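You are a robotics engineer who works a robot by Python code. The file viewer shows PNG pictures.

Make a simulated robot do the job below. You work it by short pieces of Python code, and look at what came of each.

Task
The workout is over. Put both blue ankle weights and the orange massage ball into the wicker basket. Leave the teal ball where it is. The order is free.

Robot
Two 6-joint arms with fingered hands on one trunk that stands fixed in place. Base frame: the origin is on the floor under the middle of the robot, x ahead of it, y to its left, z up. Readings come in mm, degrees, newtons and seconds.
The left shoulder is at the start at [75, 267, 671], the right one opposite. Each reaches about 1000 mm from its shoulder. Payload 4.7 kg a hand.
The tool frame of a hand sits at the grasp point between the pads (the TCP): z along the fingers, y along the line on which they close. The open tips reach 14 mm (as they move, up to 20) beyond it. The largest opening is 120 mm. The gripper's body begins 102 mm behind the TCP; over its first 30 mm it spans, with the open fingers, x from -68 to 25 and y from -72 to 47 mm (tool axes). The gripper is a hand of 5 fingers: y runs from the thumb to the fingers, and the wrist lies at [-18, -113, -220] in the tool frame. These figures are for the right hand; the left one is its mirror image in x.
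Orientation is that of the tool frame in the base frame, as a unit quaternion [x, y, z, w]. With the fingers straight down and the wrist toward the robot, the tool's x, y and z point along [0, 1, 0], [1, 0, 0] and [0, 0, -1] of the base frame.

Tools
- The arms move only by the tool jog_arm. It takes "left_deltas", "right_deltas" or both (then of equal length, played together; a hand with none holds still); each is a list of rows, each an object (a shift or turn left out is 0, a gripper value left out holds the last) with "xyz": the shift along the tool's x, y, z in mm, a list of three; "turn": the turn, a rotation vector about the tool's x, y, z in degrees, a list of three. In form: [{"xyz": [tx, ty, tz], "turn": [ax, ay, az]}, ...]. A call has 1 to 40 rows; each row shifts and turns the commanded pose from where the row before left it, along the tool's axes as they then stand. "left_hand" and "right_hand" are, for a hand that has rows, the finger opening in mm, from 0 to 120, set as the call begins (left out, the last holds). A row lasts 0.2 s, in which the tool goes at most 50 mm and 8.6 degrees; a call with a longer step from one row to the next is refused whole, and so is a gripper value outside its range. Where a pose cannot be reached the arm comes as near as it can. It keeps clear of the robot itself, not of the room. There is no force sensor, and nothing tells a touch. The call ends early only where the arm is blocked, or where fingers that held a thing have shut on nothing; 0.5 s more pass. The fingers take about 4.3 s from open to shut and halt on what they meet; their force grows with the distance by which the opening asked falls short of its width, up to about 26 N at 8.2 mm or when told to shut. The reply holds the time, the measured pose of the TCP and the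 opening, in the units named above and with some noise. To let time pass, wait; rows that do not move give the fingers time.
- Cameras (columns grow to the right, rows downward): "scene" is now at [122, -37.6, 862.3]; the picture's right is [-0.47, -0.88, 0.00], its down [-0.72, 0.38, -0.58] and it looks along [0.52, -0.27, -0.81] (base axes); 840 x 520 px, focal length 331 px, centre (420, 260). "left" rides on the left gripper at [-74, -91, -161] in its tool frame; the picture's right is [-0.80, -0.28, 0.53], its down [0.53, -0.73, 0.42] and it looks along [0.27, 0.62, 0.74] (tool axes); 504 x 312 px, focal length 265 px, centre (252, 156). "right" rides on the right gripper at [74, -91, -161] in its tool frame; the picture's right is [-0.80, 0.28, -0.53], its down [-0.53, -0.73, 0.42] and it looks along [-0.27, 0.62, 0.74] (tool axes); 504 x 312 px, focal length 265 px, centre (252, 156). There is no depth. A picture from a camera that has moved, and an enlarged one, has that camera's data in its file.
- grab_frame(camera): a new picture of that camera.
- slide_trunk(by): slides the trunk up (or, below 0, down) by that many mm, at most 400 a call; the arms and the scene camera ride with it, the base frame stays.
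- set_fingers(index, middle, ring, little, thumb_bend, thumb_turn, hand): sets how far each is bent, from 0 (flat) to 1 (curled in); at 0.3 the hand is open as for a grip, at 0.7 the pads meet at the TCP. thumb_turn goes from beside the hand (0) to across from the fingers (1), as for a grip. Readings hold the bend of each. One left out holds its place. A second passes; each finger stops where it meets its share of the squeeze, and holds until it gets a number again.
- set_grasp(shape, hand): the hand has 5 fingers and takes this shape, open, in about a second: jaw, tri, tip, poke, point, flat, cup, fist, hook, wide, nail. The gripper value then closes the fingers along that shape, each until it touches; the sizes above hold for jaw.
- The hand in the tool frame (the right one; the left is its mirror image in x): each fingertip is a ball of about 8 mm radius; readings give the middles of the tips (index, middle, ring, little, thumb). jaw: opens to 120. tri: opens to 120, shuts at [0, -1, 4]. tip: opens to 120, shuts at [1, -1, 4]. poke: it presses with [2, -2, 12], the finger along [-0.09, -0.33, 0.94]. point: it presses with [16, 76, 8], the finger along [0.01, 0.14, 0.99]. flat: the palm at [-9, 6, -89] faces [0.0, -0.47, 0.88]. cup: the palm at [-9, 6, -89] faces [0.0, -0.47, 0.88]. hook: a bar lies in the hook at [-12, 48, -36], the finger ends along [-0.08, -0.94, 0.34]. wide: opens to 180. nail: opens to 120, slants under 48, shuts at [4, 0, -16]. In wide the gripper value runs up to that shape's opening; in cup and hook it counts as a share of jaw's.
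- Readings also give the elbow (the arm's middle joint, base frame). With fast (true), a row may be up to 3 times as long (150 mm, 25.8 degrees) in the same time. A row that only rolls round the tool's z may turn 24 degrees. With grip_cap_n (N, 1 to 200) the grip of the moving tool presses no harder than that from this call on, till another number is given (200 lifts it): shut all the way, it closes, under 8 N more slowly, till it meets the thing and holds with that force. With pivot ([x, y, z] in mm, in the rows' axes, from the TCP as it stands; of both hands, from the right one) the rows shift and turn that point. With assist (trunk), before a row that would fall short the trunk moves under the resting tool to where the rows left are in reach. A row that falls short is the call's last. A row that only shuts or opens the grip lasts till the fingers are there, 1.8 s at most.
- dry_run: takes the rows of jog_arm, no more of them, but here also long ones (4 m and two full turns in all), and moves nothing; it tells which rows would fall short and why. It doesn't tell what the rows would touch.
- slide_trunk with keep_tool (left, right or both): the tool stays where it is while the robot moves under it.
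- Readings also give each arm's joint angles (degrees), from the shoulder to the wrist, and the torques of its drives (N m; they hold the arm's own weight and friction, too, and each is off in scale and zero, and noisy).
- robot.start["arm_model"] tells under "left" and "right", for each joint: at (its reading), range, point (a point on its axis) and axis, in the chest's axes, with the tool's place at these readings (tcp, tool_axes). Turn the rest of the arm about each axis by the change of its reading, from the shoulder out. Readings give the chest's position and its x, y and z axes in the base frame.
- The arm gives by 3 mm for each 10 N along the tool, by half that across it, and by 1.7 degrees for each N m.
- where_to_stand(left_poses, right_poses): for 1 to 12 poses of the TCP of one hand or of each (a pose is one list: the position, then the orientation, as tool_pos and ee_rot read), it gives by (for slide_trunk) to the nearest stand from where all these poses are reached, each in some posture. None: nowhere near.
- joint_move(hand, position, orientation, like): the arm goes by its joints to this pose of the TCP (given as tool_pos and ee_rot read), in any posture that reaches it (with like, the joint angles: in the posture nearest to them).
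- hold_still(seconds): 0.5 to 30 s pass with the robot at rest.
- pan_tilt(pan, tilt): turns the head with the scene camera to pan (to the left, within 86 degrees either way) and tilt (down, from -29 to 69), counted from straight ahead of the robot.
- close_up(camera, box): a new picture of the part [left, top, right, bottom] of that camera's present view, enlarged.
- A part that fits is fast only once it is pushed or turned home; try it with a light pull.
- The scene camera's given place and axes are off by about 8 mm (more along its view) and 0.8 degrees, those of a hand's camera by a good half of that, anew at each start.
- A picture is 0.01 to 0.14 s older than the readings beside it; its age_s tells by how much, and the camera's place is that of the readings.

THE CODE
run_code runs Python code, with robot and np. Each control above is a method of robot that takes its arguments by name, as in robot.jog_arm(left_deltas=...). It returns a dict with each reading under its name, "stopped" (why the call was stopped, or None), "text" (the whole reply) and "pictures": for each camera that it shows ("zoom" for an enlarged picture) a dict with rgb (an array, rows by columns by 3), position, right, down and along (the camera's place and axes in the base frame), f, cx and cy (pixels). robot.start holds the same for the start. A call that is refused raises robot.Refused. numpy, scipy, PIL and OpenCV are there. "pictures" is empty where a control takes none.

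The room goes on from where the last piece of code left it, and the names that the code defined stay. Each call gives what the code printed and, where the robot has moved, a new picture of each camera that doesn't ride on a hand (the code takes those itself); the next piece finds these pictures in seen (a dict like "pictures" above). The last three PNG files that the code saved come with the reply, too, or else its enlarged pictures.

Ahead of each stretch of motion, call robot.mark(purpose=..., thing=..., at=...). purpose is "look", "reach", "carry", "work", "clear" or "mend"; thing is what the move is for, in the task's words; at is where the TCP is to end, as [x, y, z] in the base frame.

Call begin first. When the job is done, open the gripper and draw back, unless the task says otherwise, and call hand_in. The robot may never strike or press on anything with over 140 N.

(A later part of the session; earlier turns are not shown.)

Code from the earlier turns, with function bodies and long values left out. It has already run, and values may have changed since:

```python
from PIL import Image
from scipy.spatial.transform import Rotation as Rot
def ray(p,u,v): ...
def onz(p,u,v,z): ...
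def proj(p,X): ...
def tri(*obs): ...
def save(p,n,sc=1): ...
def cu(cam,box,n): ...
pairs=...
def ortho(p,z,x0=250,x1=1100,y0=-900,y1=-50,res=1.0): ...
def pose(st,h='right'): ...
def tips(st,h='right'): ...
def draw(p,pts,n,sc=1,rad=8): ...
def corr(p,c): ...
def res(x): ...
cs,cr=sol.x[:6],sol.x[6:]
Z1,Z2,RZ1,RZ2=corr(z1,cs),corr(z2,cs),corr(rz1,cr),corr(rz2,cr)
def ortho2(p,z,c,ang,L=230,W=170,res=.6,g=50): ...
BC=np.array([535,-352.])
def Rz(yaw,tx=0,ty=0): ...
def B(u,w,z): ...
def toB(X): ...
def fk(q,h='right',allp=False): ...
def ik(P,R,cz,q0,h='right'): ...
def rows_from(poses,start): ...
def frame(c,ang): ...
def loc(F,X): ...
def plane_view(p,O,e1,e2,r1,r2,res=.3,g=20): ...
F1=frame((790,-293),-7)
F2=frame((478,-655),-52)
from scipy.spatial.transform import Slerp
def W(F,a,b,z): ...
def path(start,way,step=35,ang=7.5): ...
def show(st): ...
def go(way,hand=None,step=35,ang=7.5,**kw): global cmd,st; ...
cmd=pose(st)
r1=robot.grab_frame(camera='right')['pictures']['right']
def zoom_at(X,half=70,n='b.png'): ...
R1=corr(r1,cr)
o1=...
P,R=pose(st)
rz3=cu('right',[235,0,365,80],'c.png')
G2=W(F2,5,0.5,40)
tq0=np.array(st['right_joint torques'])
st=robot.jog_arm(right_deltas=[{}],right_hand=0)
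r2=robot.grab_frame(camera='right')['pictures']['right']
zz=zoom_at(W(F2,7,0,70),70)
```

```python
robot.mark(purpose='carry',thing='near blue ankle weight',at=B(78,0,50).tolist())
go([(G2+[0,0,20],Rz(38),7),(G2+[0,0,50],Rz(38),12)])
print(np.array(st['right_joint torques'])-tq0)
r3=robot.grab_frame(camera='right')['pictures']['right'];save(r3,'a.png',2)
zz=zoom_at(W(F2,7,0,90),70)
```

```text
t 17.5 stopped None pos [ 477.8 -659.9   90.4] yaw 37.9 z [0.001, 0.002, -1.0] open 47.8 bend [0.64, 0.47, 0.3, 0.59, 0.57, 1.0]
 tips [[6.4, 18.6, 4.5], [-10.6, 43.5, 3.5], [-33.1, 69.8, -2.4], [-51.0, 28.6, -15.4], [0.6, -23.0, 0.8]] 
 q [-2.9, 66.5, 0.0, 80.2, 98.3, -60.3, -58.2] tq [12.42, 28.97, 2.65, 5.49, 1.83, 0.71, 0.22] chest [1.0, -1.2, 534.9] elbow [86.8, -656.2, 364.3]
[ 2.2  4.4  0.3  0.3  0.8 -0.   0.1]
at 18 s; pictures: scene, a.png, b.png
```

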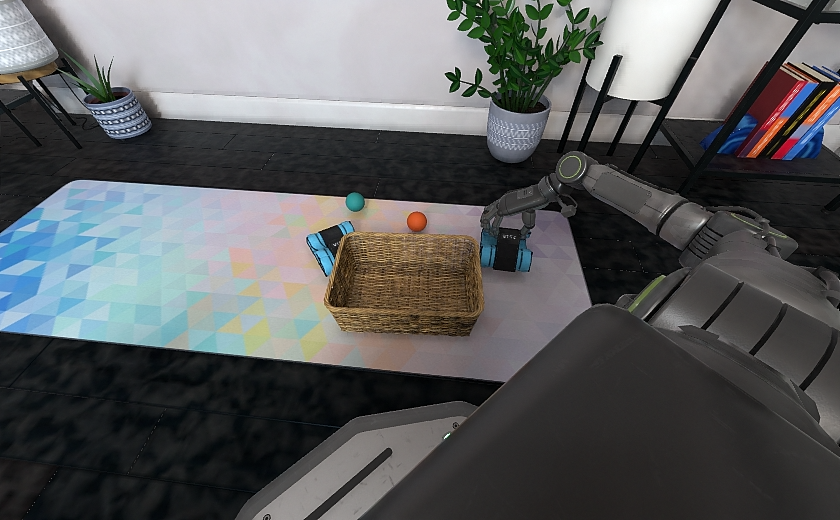

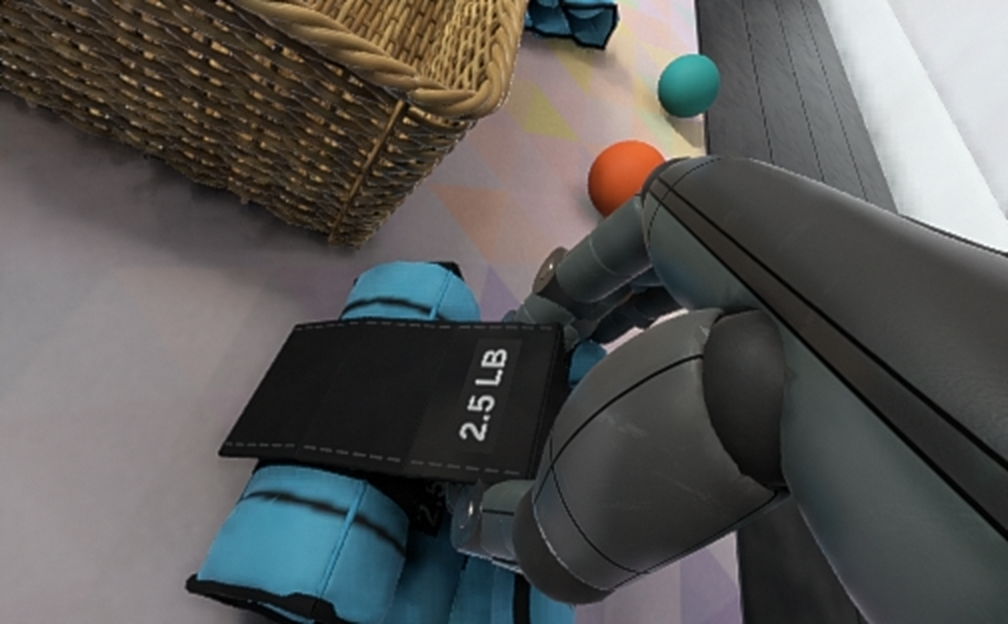

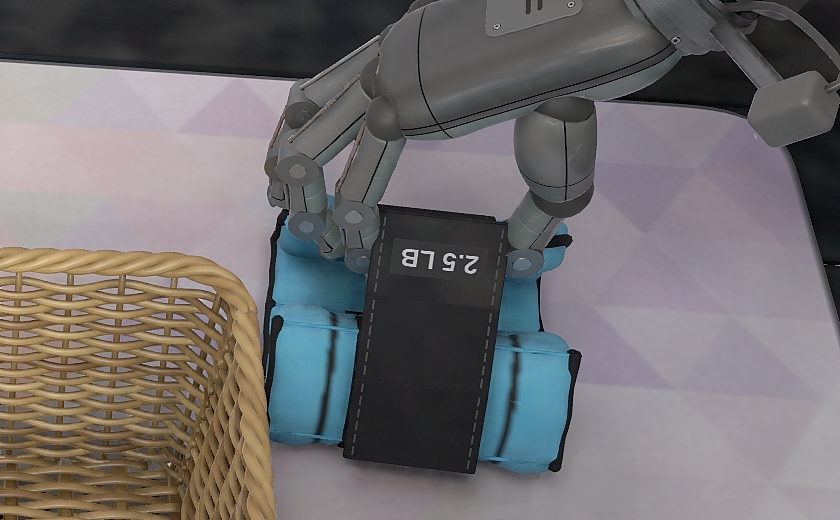

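```python
R3=corr(r3,cr)
for k,a,b in [('strap nl',(343,457),(296,324)),('strap nr',(475,473),(219,454)),('lab r',(507,223),(533,478)),('lab l',(383,213),(562,325)),('pip nr',(560,469),(189,583)),('pip top nr',(576,355),(322,610)),('pip top nl',(277,320),(453,266))]:
    X,e=tri((zz,*a),(R3,b[0]/2,b[1]/2));print(k,loc(F2,X),e)
z=robot.close_up(camera='right',box=[150,130,350,312])['pictures']['zoom']
Image.fromarray((255*(z['rgb']/255.)**0.55).astype(np.uint8)).resize((1260,780),Image.LANCZOS).save('a.png')
z=zoom_at(W(F2,7,0,70),42)
Image.fromarray((255*(z['rgb']/255.)**0.55).astype(np.uint8)).resize((1260,780),Image.LANCZOS).save('b.png')
```

```text
strap nl [-75.7  21.9  38.6] [0.1, 0.1]
strap nr [-71.9 -37.6  39.5] [0.1, 0.1]
lab r [  2.2 -29.6 127.2] [0.6, 0.6]
lab l [ -1.8  25.1 126. ] [1.2, 1.2]
pip nr [-57.5 -75.7  36.3] [0.6, 0.6]
pip top nr [-24.4 -72.4  78. ] [0.4, 0.4]
pip top nl [-34.5  62.6  78.6] [0.1, 0.1]
at 18 s; pictures: a.png, b.png
```

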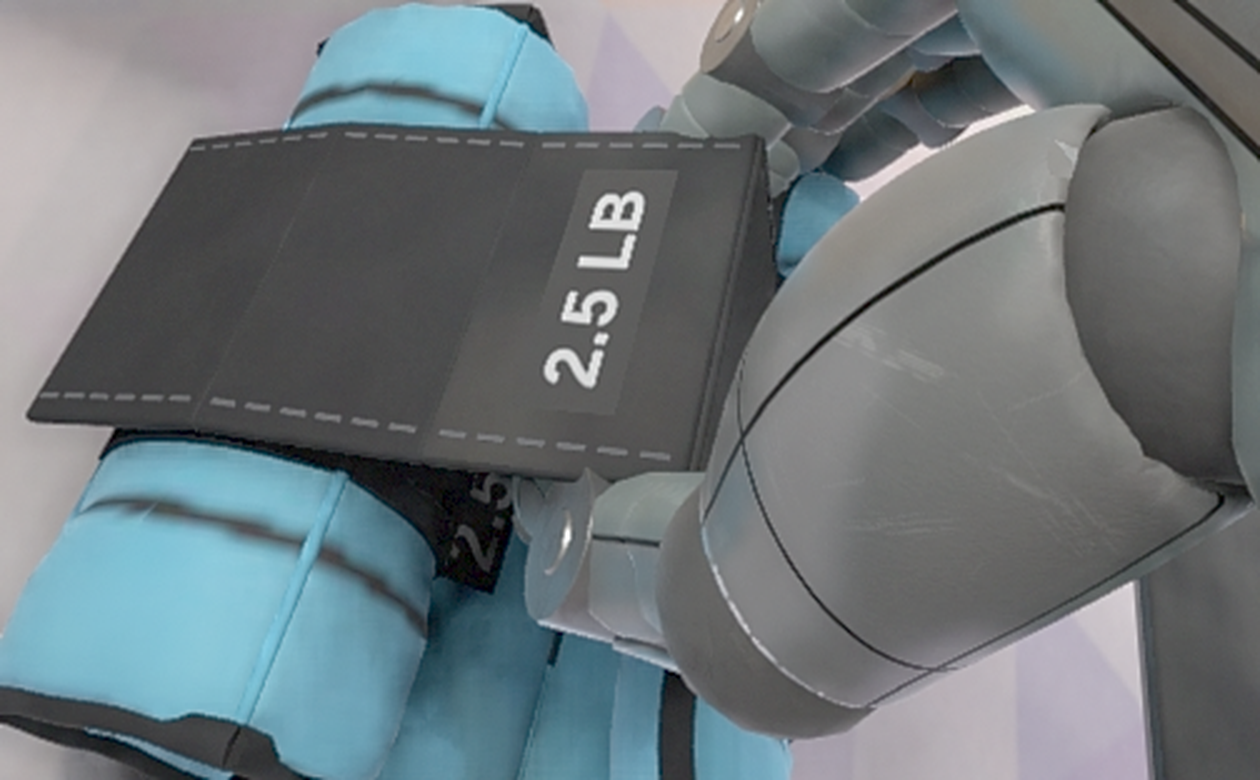

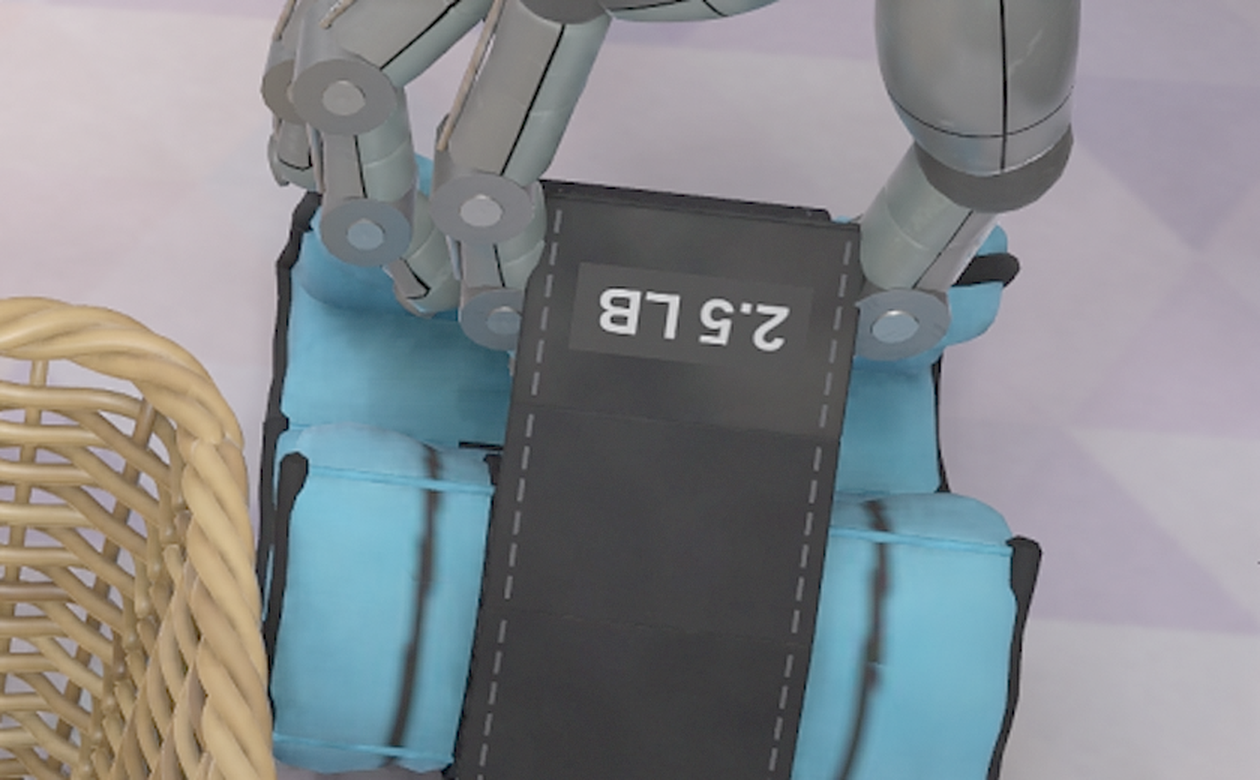

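```python
def Jz(q):
    q=np.array(q,float);P0_=fk(q)[0];out=[]
    for i in range(7):
        d=np.zeros(7);d[i]=.1;out.append((fk(q+d)[0]-P0_)[2]/np.radians(.1)/1000)
    return np.array(out)
print(np.round(Jz(st['right_joint angles']),3).tolist())
go([(G2+[0,0,95],Rz(38),12)])
r4=robot.grab_frame(camera='right')['pictures']['right'];save(r4,'a.png',2)
zz=zoom_at(W(F2,7,0,115),70)
```

```text
[0.392, 0.387, 0.0, 0.156, 0.096, 0.05, 0.011]
t 19.3 stopped None pos [ 481.2 -659.   136.3] yaw 37.9 z [-0.002, 0.001, -1.0] open 46.6 bend [0.63, 0.49, 0.35, 0.59, 0.58, 1.0]
 tips [[6.4, 18.6, 4.5], [-10.2, 40.9, 3.2], [-33.4, 62.0, 0.2], [-51.0, 28.6, -15.4], [2.5, -24.8, 1.7]] 
 q [-3.9, 72.1, 0.0, 83.8, 102.2, -59.9, -54.6] tq [14.55, 30.41, 2.54, 4.51, 2.07, 1.27, 0.16] chest [1.0, -1.2, 534.9] elbow [83.2, -672.9, 403.4]
at 20 s; pictures: scene, a.png, b.png
```

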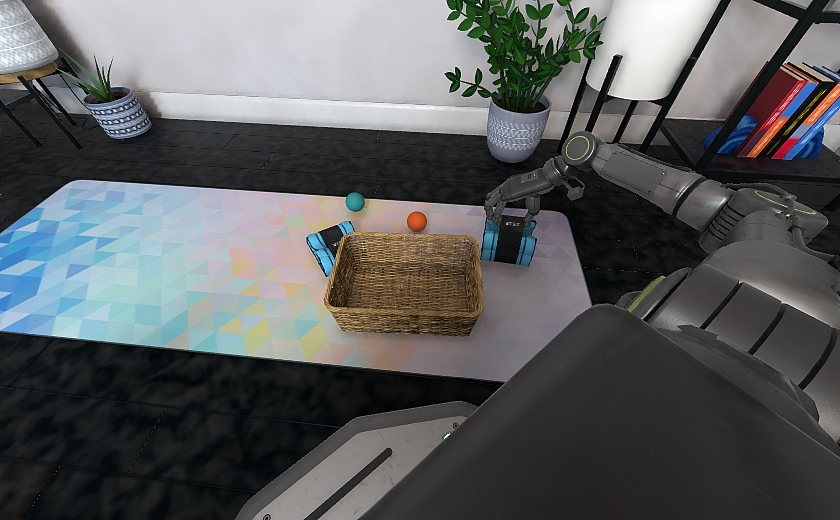

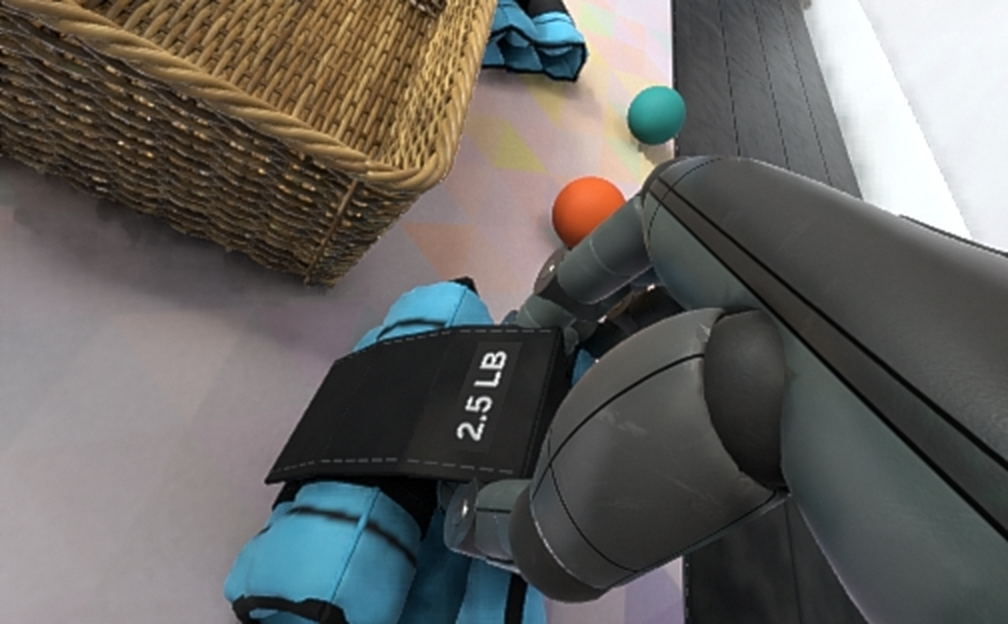

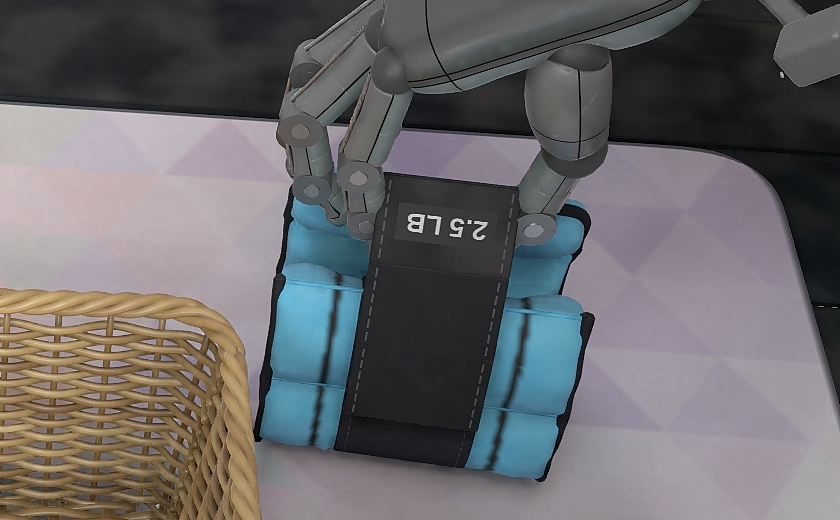

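```python
go([(G2+[0,0,115],Rz(38),20),(np.array([G2[0],G2[1],290]),Rz(46),28),(np.array([G2[0],G2[1]+5,310]),Rz(47),22)])
r5=robot.grab_frame(camera='right')['pictures']['right'];save(r5,'a.png',2)
zz=zoom_at(W(F2,7,0,260),90)
```

```text
t 22.3 stopped None pos [ 480.1 -654.3  311.9] yaw 46.8 z [-0.003, -0.001, -1.0] open 45.7 bend [0.63, 0.49, 0.36, 0.59, 0.58, 1.0]
 tips [[7.6, 19.2, 4.5], [-12.4, 40.5, 3.2], [-31.6, 59.6, -0.9], [-51.0, 28.6, -15.4], [2.5, -24.8, 1.7]] 
 q [-4.8, 93.5, 0.0, 87.4, 125.0, -63.7, -59.5] tq [14.21, 31.32, 2.53, -0.55, 2.11, 1.26, 0.17] chest [1.1, -1.2, 534.9] elbow [91.5, -696.2, 559.9]
at 22 s; pictures: scene, a.png, b.png
```

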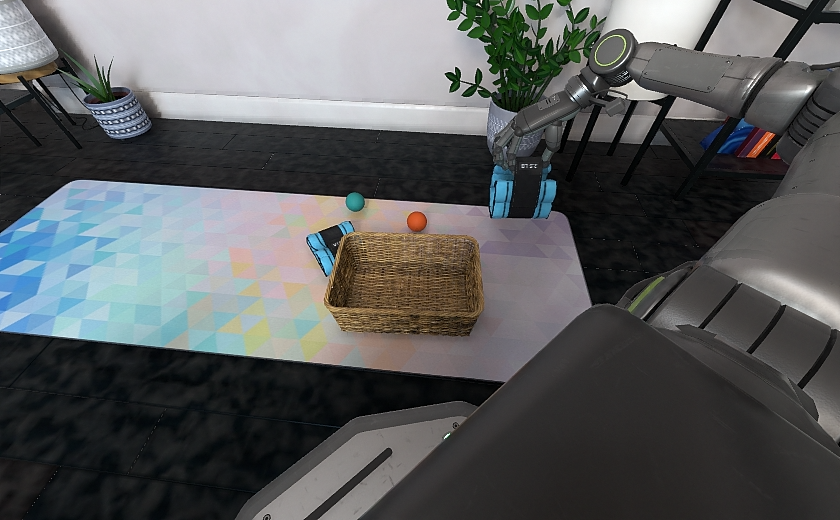

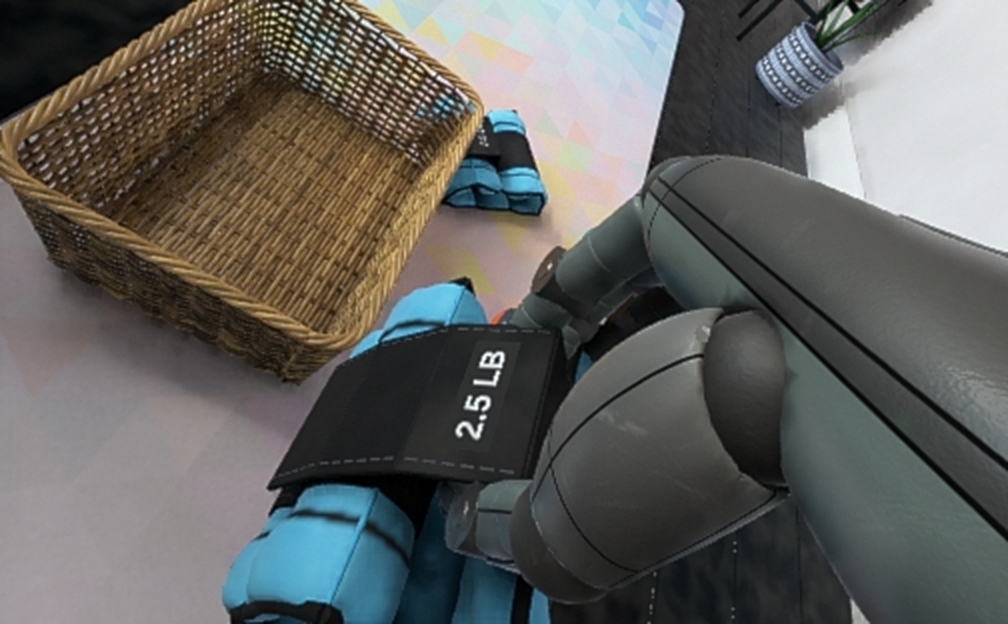

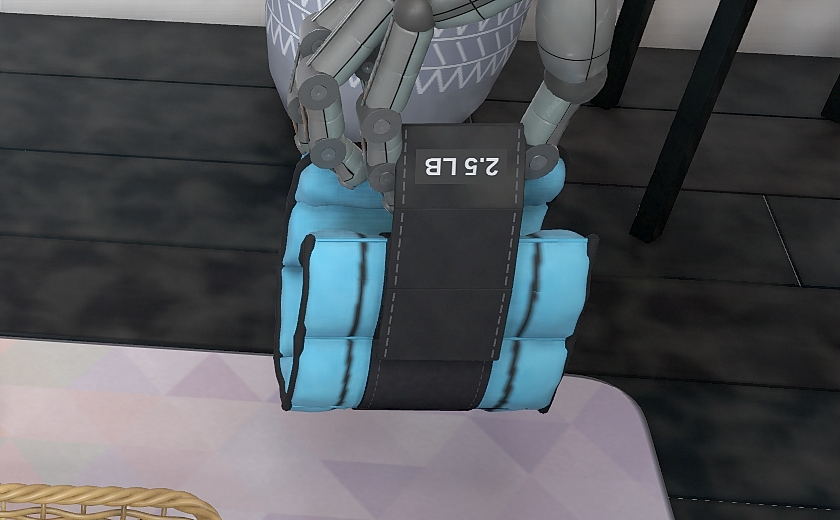

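```python
R5=corr(r5,cr);P,R=pose(st)
for k,a,b in [('strap nl',(384,359),(337,362)),('strap nr',(499,361),(269,489)),('lab r',(522,125),(530,479)),('lab l',(402,124),(560,328)),('pip top nl',(309,237),(466,283)),('pip top nr',(594,238),(330,615)),('pip mid nr',(571,339),(243,608))]:
    X,e=tri((zz,*a),(R5,b[0]/2,b[1]/2));print(k,R.inv().apply(X-P),e)
def ony(p,u,v,yv):
    o,d=ray(p,u,v);o=R.inv().apply(o-P);d=R.inv().apply(d);return o+d*(yv-o[1])/d[1]
print(ony(zz,286,408,68),ony(zz,545,411,-68))
Image.fromarray(plane_view(zz,P,R.apply([0,1,0]),R.apply([0,0,-1]),(-120,120),(-160,60))).save('b.png')
Image.fromarray(np.hstack([ortho2(R5,130,BC,-130.8),ortho2(R5,14,BC,-130.8)])).save('a.png')
print(robot.dry_run(right_deltas=rows_from([(B(74,0,310),Rz(49)),(B(74,0,55),Rz(49))],cmd))['text'])
```

```text
strap nl [57.6 22.  64.4] [1.1, 1.1]
strap nr [ 54.6 -36.1  65.6] [0.1, 0.1]
lab r [  2.9 -28.4 -34.8] [0.5, 0.5]
lab l [  5.1  27.2 -33.4] [0.2, 0.2]
pip top nl [29.2 63.9 16.1] [1.0, 1.0]
pip top nr [ 27.4 -71.1   9.9] [0.3, 0.3]
pip mid nr [ 42.1 -73.1  60. ] [1.3, 1.3]
[77.7 68.  83.1] [ 52.7 -68.   97.9]
every row is in reach
right fingertips at the last pose, as now bent (base frame): [[493.0, -390.0, 53.0], [522.0, -386.0, 54.0], [550.0, -385.0, 58.0], [543.0, -421.0, 72.0], [468.0, -425.0, 55.0]]
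at 22 s; pictures: scene, b.png, a.png
```

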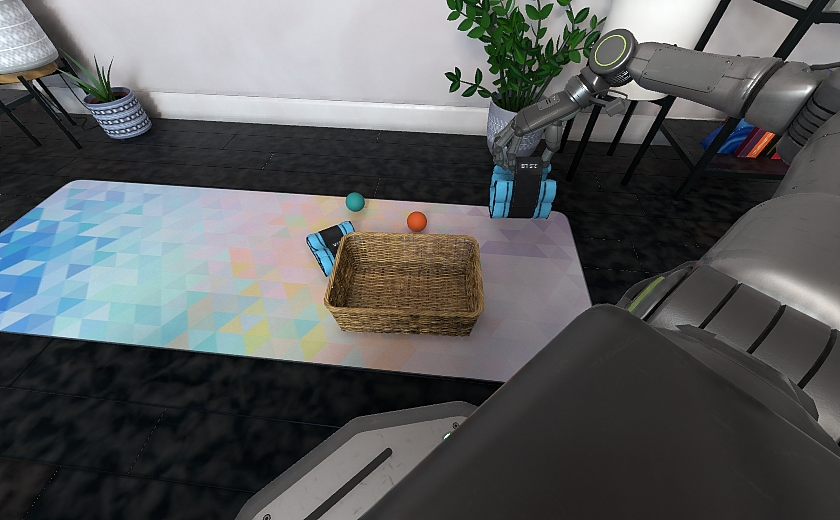

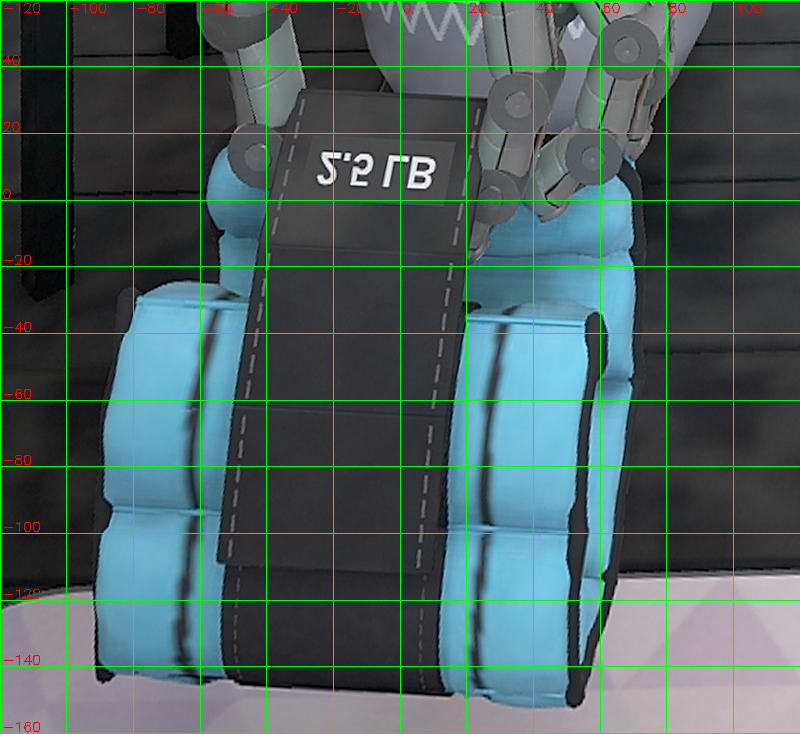

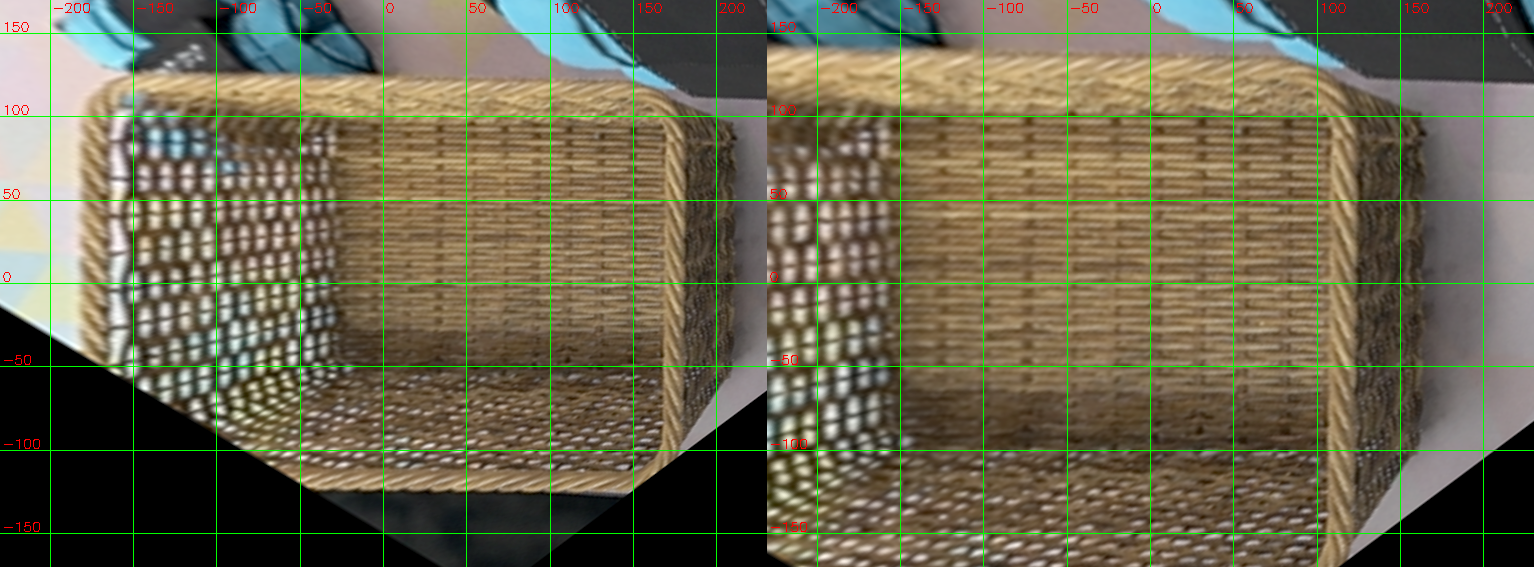

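```python
def smooth(start,way,vmax=32,amax=7,wmax=6.0,rad=40):
    # polyline with rounded corners, trapezoid speed; rotation blended along the length
    Ps=[np.array(start[0],float)]+[np.array(w[0],float) for w in way];Rs=[start[1]]+[w[1] for w in way]
    L=np.r_[0,np.cumsum([max(np.linalg.norm(Ps[i+1]-Ps[i]),np.degrees((Rs[i].inv()*Rs[i+1]).magnitude())*vmax/wmax,1e-3) for i in range(len(way))])]
    sl=Slerp(L,Rot.concatenate(Rs));Pa=np.array(Ps)
    def at(l):
        r=min(rad,l,L[-1]-l);ls=np.linspace(l-r,l+r,21)
        return np.array([np.interp(ls,L,Pa[:,k]).mean() for k in range(3)]),sl(np.clip(ls,0,L[-1])).mean()
    n=1
    while True:
        v=np.array([min(vmax,amax*(i+1),amax*(n-i)) for i in range(n)],float)
        if v.sum()>=L[-1]: break
        n+=1
    return [(*at(min(l,L[-1])),49) for l in np.cumsum(v)*L[-1]/v.sum()]
D2=B(70,-3,60)
robot.mark(purpose='carry',thing='near blue ankle weight',at=D2.tolist())
w=smooth(cmd,[(B(68,-3,310),Rz(47)),(D2,Rz(47))],vmax=26,amax=5);print(len(w))
go(w,ang=8.5)
r6=robot.grab_frame(camera='right')['pictures']['right'];save(r6,'a.png',2)
zz=zoom_at(B(30,0,80),100)
```

```text
24
t 27.6 stopped None pos [ 489.3 -402.8   69.2] yaw 47.6 z [0.024, 0.008, -1.0] open 43.6 bend [0.65, 0.51, 0.37, 0.59, 0.58, 1.0]
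 tips [[7.9, 17.3, 4.2], [-13.9, 38.2, 1.5], [-31.4, 60.0, -1.6], [-51.0, 28.6, -15.4], [2.8, -23.0, 1.7]] 
 q [0.2, 43.3, 0.0, 110.9, 65.5, -72.3, -33.5] tq [8.25, 15.05, 2.48, 3.96, -0.09, 0.24, 0.38] chest [2.3, 0.0, 534.9] elbow [102.6, -560.8, 225.0]
at 28 s; pictures: scene, a.png, b.png
```

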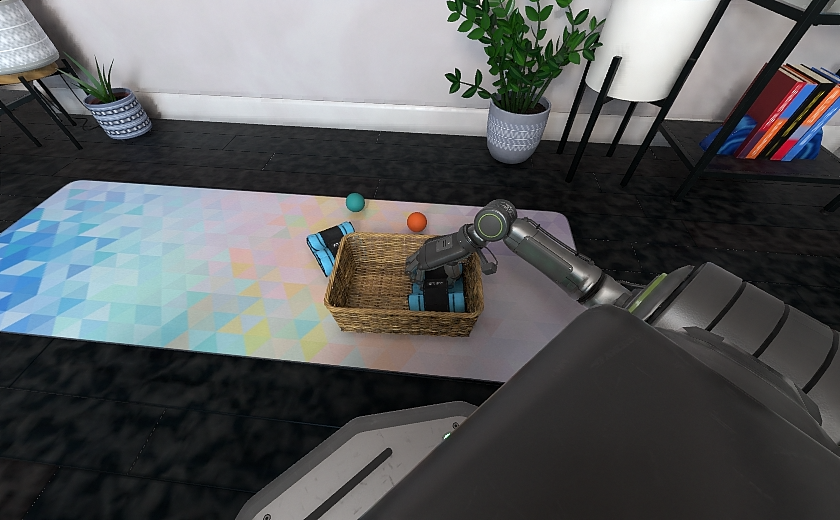

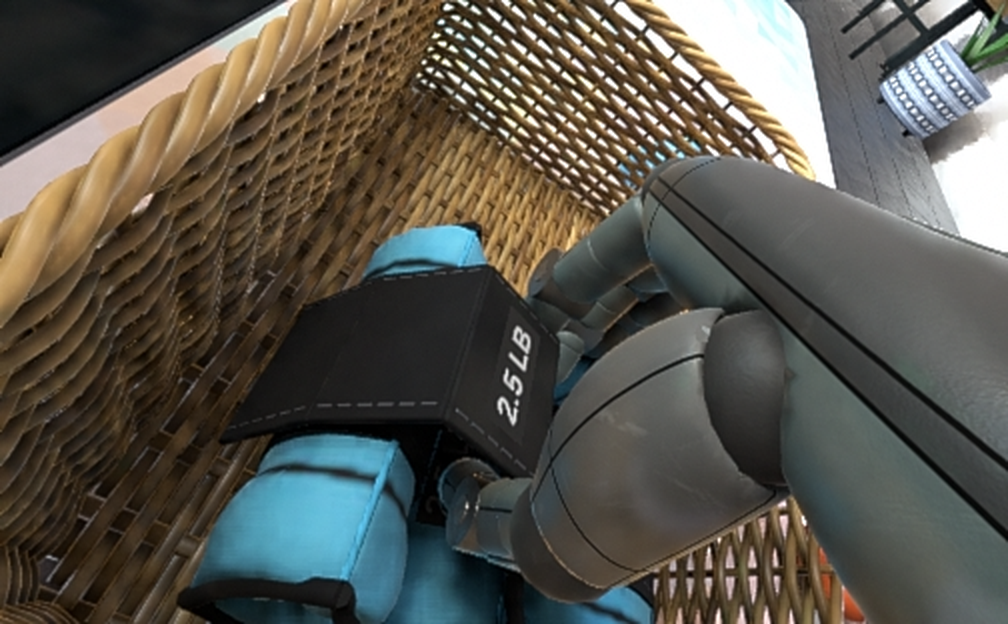

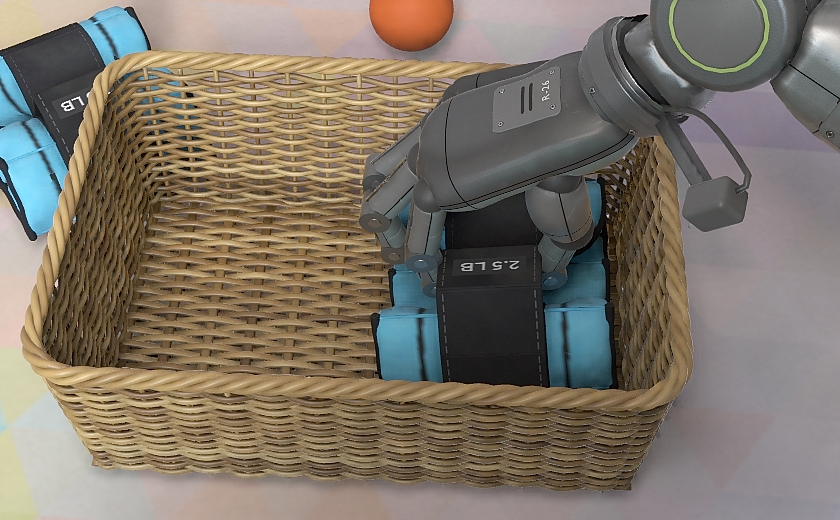

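```python
robot.mark(purpose='clear',thing='near blue ankle weight',at=B(66,0,190).tolist())
P1=B(70,-3,70)
go([(P1,Rz(47),5)]+[(P1,Rz(47))]*9,hand=112)
go(smooth(cmd,[(B(66,0,190),Rz(50))],vmax=30,amax=7))
r7=robot.grab_frame(camera='right')['pictures']['right'];save(r7,'a.png',2)
zz=zoom_at(B(30,0,100),100)
for ty in (-7,-9,-12):
    Rg=Rz(83,0,ty)
    print(ty,robot.dry_run(right_deltas=rows_from([(W(F1,12,0,200),Rg),(W(F1,6,0,42),Rg),(W(F1,30,0,100),Rg),(W(F1,30,0,310),Rg)],cmd))['text'][:300],ik(W(F1,6,0,42),Rg,535,st['right_joint angles'])[:2],ik(W(F1,30,0,100),Rg,535,st['right_joint angles'])[:2])
```

```text
t 30.5 stopped None pos [ 487.1 -403.6   72.1] yaw 46.9 z [-0.001, -0.002, -1.0] open 110.5 bend [0.33, 0.32, 0.24, 0.36, 0.33, 0.97]
 tips [[7.2, 63.8, 5.2], [-12.7, 66.3, 3.4], [-31.7, 79.9, -7.5], [-49.9, 60.1, -19.0], [1.2, -65.4, 2.9]] 
 q [0.7, 43.6, 0.0, 111.4, 64.8, -74.0, -31.6] tq [11.56, 16.32, 2.77, 7.47, 0.71, 1.17, -0.02] chest [2.6, -0.3, 534.8] elbow [106.5, -562.8, 224.7]
t 32.7 stopped None pos [ 490.3 -402.4  192.1] yaw 50.0 z [-0.004, -0.001, -1.0] open 109.8 bend [0.33, 0.33, 0.33, 0.36, 0.33, 0.98]
 tips [[7.2, 63.8, 5.2], [-12.7, 63.7, 3.8], [-33.5, 65.1, 0.3], [-49.9, 60.1, -19.0], [-0.4, -66.1, 2.9]] 
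 q [7.2, 56.7, 0.0, 119.5, 76.6, -77.2, -20.4] tq [12.21, 18.2, 2.37, 4.77, 0.6, 1.38, 0.09] chest [2.7, -0.3, 534.8] elbow [144.4, -622.0, 308.6]
-7 every row is in reach
right fingertips at the last pose, as now bent (base frame): [[821.0, -233.0, 305.0], [840.0, -235.0, 309.0], [859.0, -237.0, 315.0], [873.0, -243.0, 336.0], [811.0, -363.0, 308.0]] (array([  57. ,   21. ,    0. ,   19.2,   58.2,  -75.5, -102.1]), np.float64(6.904087906590397e-13)) (array([  65.4,   22.5,    0. ,    9.8,   58.4,  -76.3, -103.9]), np.float64(0.0944000684513929))
-9 every row is in reach
right fingertips at the last pose, as now bent (base frame): [[821.0, -233.0, 305.0], [840.0, -235.0, 309.0], [859.0, -237.0, 316.0], [873.0, -243.0, 338.0], [812.0, -363.0, 308.0]] (array([ 53.1,  21. ,   0. ,  28. ,  57.7, -76.4, -99.1]), np.float64(6.053104026649274e-13)) (array([ 58.6,  22.6,   0. ,  25.4,  57.7, -79.3, -97.4]), np.float64(4.840371814802908e-13))
-12 every row is in reach
right fingertips at the last pose, as now bent (base frame): [[821.0, -233.0, 305.0], [840.0, -235.0, 310.0], [859.0, -236.0, 318.0], [871.0, -243.0, 340.0], [812.0, -363.0, 308.0]] (array([ 49.4,  21. ,   0. ,  35.9,  57.4, -76.1, -97.3]), np.float64(6.632460424428521e-13)) (array([ 54.4,  22.6,   0. ,  34.5,  57.5, -79.4, -95. ]), np.float64(4.4477618661065526e-12))
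at 33 s; pictures: scene, a.png, b.png
```

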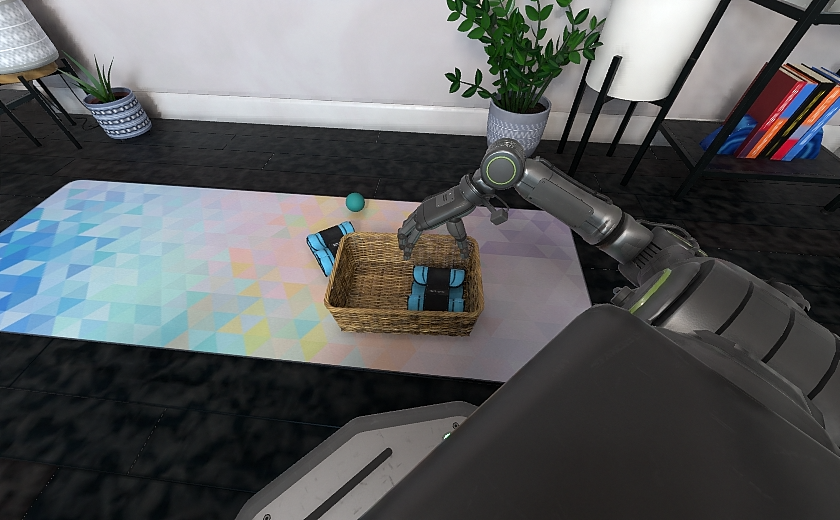

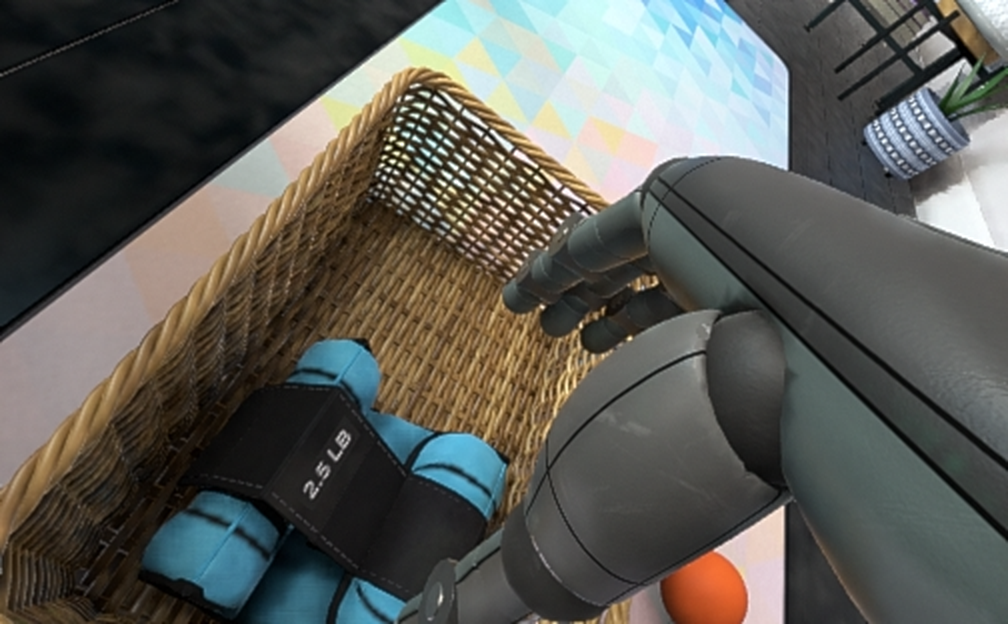

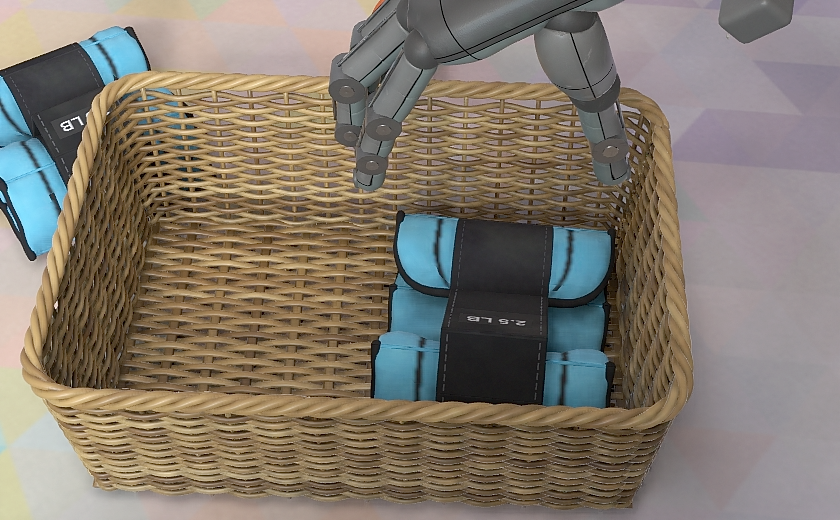

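```python
R7=corr(r7,cr);Image.fromarray(np.hstack([ortho2(zz,55,BC,-130.8),ortho2(R7,55,BC,-130.8)])).save('c.png')
Rg=Rz(83,0,-11)
robot.mark(purpose='reach',thing='far blue ankle weight',at=W(F1,6,0,42).tolist())
go(smooth(cmd,[(W(F1,10,0,195),Rg),(W(F1,10,0,135),Rg)],vmax=36,amax=8,rad=30),hand=156,ang=8.5)
r8=robot.grab_frame(camera='right')['pictures']['right'];save(r8,'a.png',2)
zz=zoom_at(W(F1,0,0,100),70)
```

```text
t 36.1 stopped None pos [ 801.3 -292.8  138.9] yaw 82.9 z [0.186, -0.029, -0.982] open 156.3 bend [0.22, 0.22, 0.2, 0.13, 0.0, 1.0]
 tips [[7.1, 86.8, -8.3], [-12.8, 86.6, -6.3], [-33.4, 86.6, -11.7], [-52.0, 81.7, -32.7], [-0.1, -87.6, -8.1]] 
 q [50.7, 24.0, 0.0, 49.9, 57.3, -86.9, -85.0] tq [29.58, 11.09, 3.08, 8.28, 1.21, 0.49, 0.1] chest [1.9, 0.7, 534.4] elbow [435.2, -382.6, 324.2]
at 36 s; pictures: scene, c.png, a.png, b.png
```

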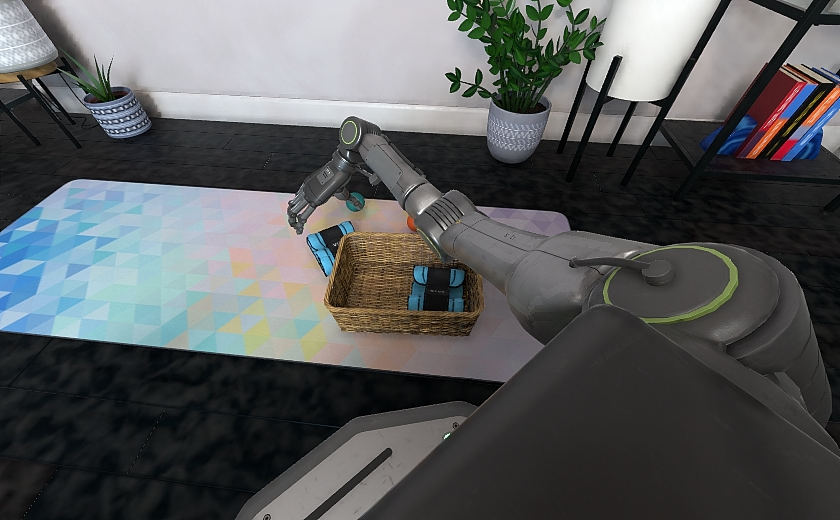

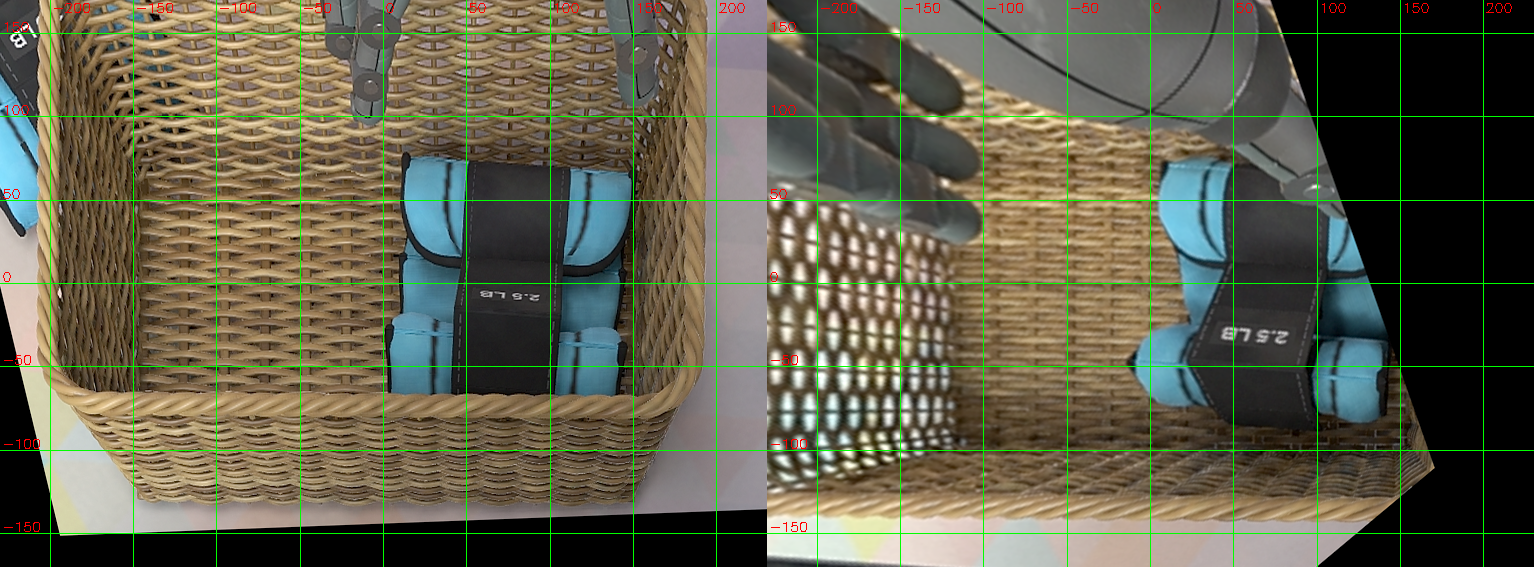

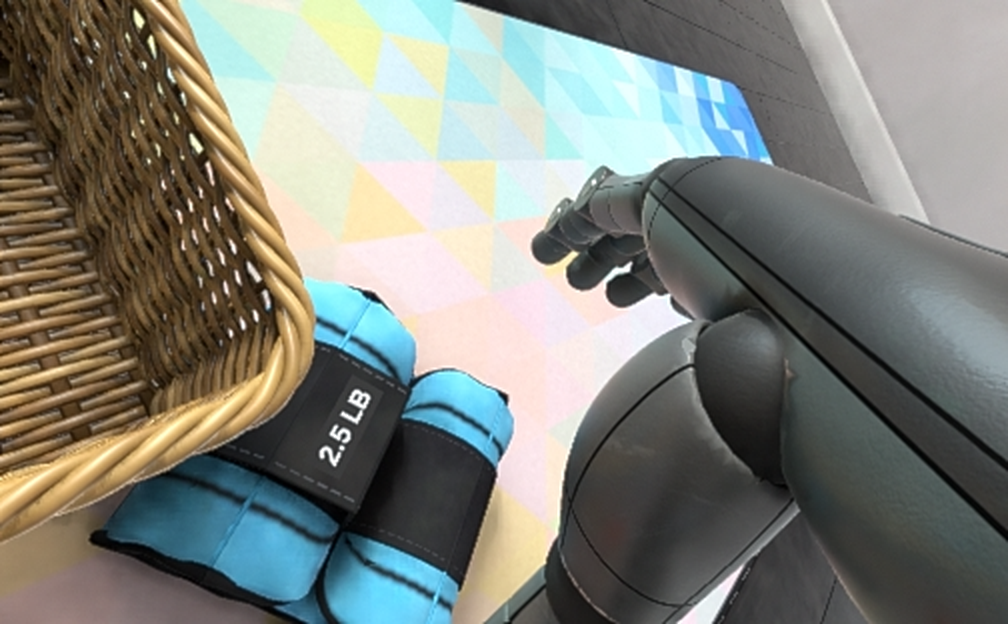

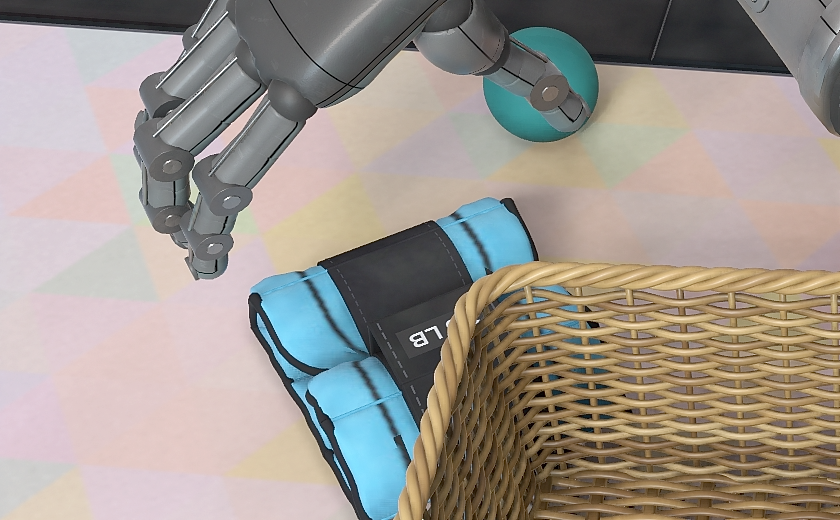

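```python
R8=corr(r8,cr)
print('B',*[f(tri((Z1,366,254),(zz,418,339),(R8,360/2,399/2))) for f in (lambda t:loc(F1,t[0]),lambda t:t[1])])
print('lab r',*[f(tri((Z1,429,206),(RZ1,617/2,232/2),(R8,356/2,512/2))) for f in (lambda t:loc(F1,t[0]),lambda t:t[1])])
for zq in (76,80): print('lab r',loc(F1,onz(R8,356/2,512/2,zq)),'lab l',loc(F1,onz(R8,409/2,394/2,zq)),'B',loc(F1,onz(R8,360/2,399/2,zq)),'2',loc(F1,onz(R8,331/2,458/2,zq)))
print('pip nr',loc(F1,onz(R8,93/2,538/2,17)),'ref',loc(F2,onz(R1,166/2,564/2,17)))
print('ref lab',loc(F2,onz(R1,420/2,511/2,80)),loc(F2,onz(R1,466/2,384/2,80)))
print('rim',loc(F1,onz(R8,314/2,330/2,130)))
Image.fromarray(np.hstack([plane_view(R8,W(F1,0,0,55),F1[1],F1[2],(-100,100),(-100,100)),plane_view(R1,W(F2,0,0,55),F2[1],F2[2],(-100,100),(-100,100))])).save('a.png')
print(loc(F1,pose(st)[0]))
```

```text
B [-16.3  13.6  69.5] [0.8, 0.8, 1.2]
lab r [  2.6 -29.7  72.5] [0.0, 0.0, 0.1]
lab r [  1.  -30.7  76. ] lab l [ 0.1 25.1 76. ] B [-19.6   9.7  76. ] 2 [-18.7 -17.7  76. ]
lab r [ -0.8 -31.8  80. ] lab l [-1.7 22.9 80. ] B [-21.    7.9  80. ] 2 [-20.1 -19.   80. ]
pip nr [-66.  -68.3  17. ] ref [-66.  -67.7  17. ]
ref lab [  0.6 -27.4  80. ] [-0.5 30.3 80. ]
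rim [-62.2  -4.9 130. ]
[ 11.2   1.6 138.9]
at 36 s; pictures: a.png
```

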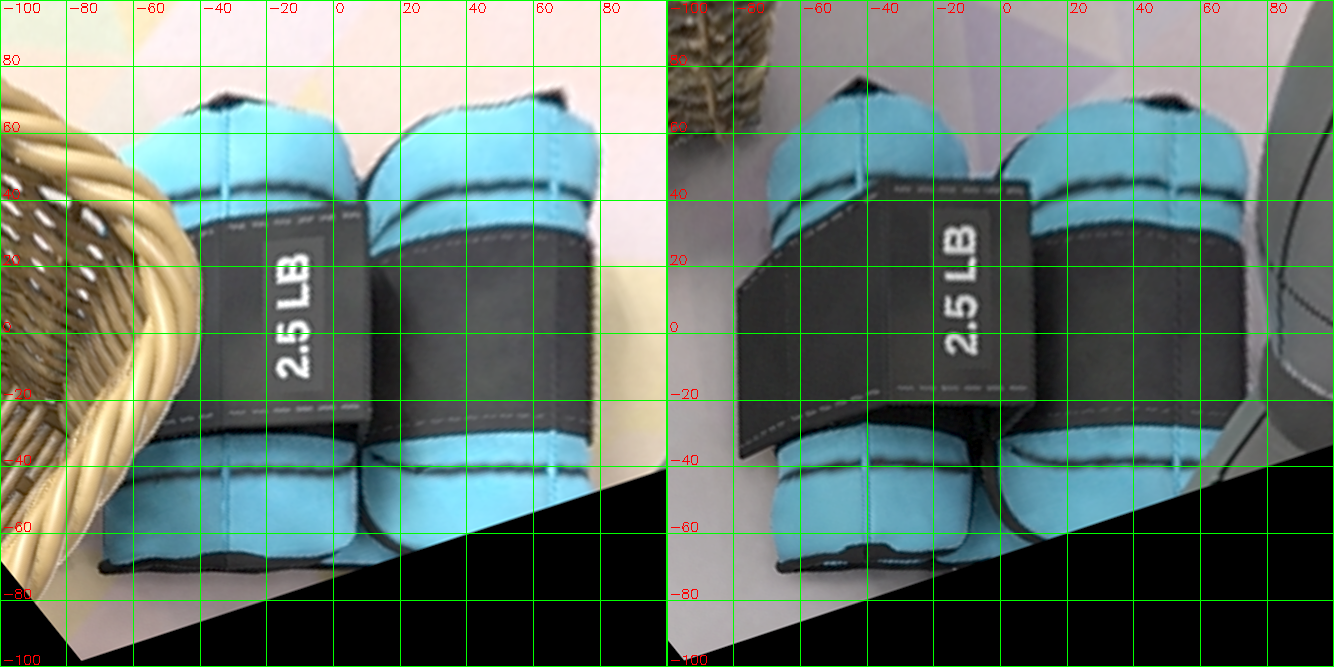

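```python
G1=W(F1,17.5,-1,40)
robot.mark(purpose='reach',thing='far blue ankle weight',at=G1.tolist())
go(smooth(cmd,[(G1,Rg)],vmax=22,amax=7))
tq1=np.array(st['right_joint torques']);print([loc(F1,t) for t in tips(st)])
st=robot.jog_arm(right_deltas=[{}],right_hand=0);show(st)
print([loc(F1,t) for t in tips(st)])
r9=robot.grab_frame(camera='right')['pictures']['right'];save(r9,'a.png',2)
zz=zoom_at(W(F1,0,0,80),60)
```

```text
t 37.9 stopped None pos [ 806.  -297.3   42.5] yaw 82.9 z [0.186, -0.029, -0.982] open 156.3 bend [0.22, 0.22, 0.2, 0.13, 0.0, 1.0]
 tips [[7.1, 86.8, -8.3], [-12.8, 86.6, -6.3], [-33.4, 86.6, -11.7], [-52.0, 81.7, -32.7], [-0.1, -87.6, -8.1]] 
 q [54.0, 21.4, 0.0, 26.8, 58.1, -74.6, -100.9] tq [31.21, 10.59, 2.19, 8.67, 1.3, 0.19, 0.12] chest [1.9, 0.8, 534.4] elbow [452.1, -359.3, 339.7]
[array([ 8. , 84.5, 48.8]), array([27.9, 84.3, 50.5]), array([47.1, 84.4, 59.7]), array([61.4, 79.6, 83.9]), array([ 14.9, -89.9,  51. ])]
t 41.0 stopped None pos [ 808.9 -294.4   46.1] yaw 82.7 z [0.187, -0.036, -0.982] open 70.5 bend [0.35, 0.28, 0.26, 0.34, 0.65, 0.98]
 tips [[6.0, 57.7, 7.2], [-14.2, 72.6, 2.4], [-32.5, 76.8, -4.5], [-50.2, 61.8, -19.3], [2.1, -37.9, 6.8]] 
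 q [54.1, 21.2, 0.0, 27.6, 57.3, -74.7, -99.8] tq [23.14, 13.4, 2.1, 4.48, -0.74, 0.11, -0.17] chest [1.4, 1.0, 534.5] elbow [454.7, -355.3, 339.1]
[array([14.7, 58.5, 37.2]), array([33.7, 73.4, 45.6]), array([50.4, 77.7, 55.8]), array([64.9, 62.8, 73.9]), array([ 17.9, -37.1,  39.5])]
at 41 s; pictures: scene, a.png, b.png
```

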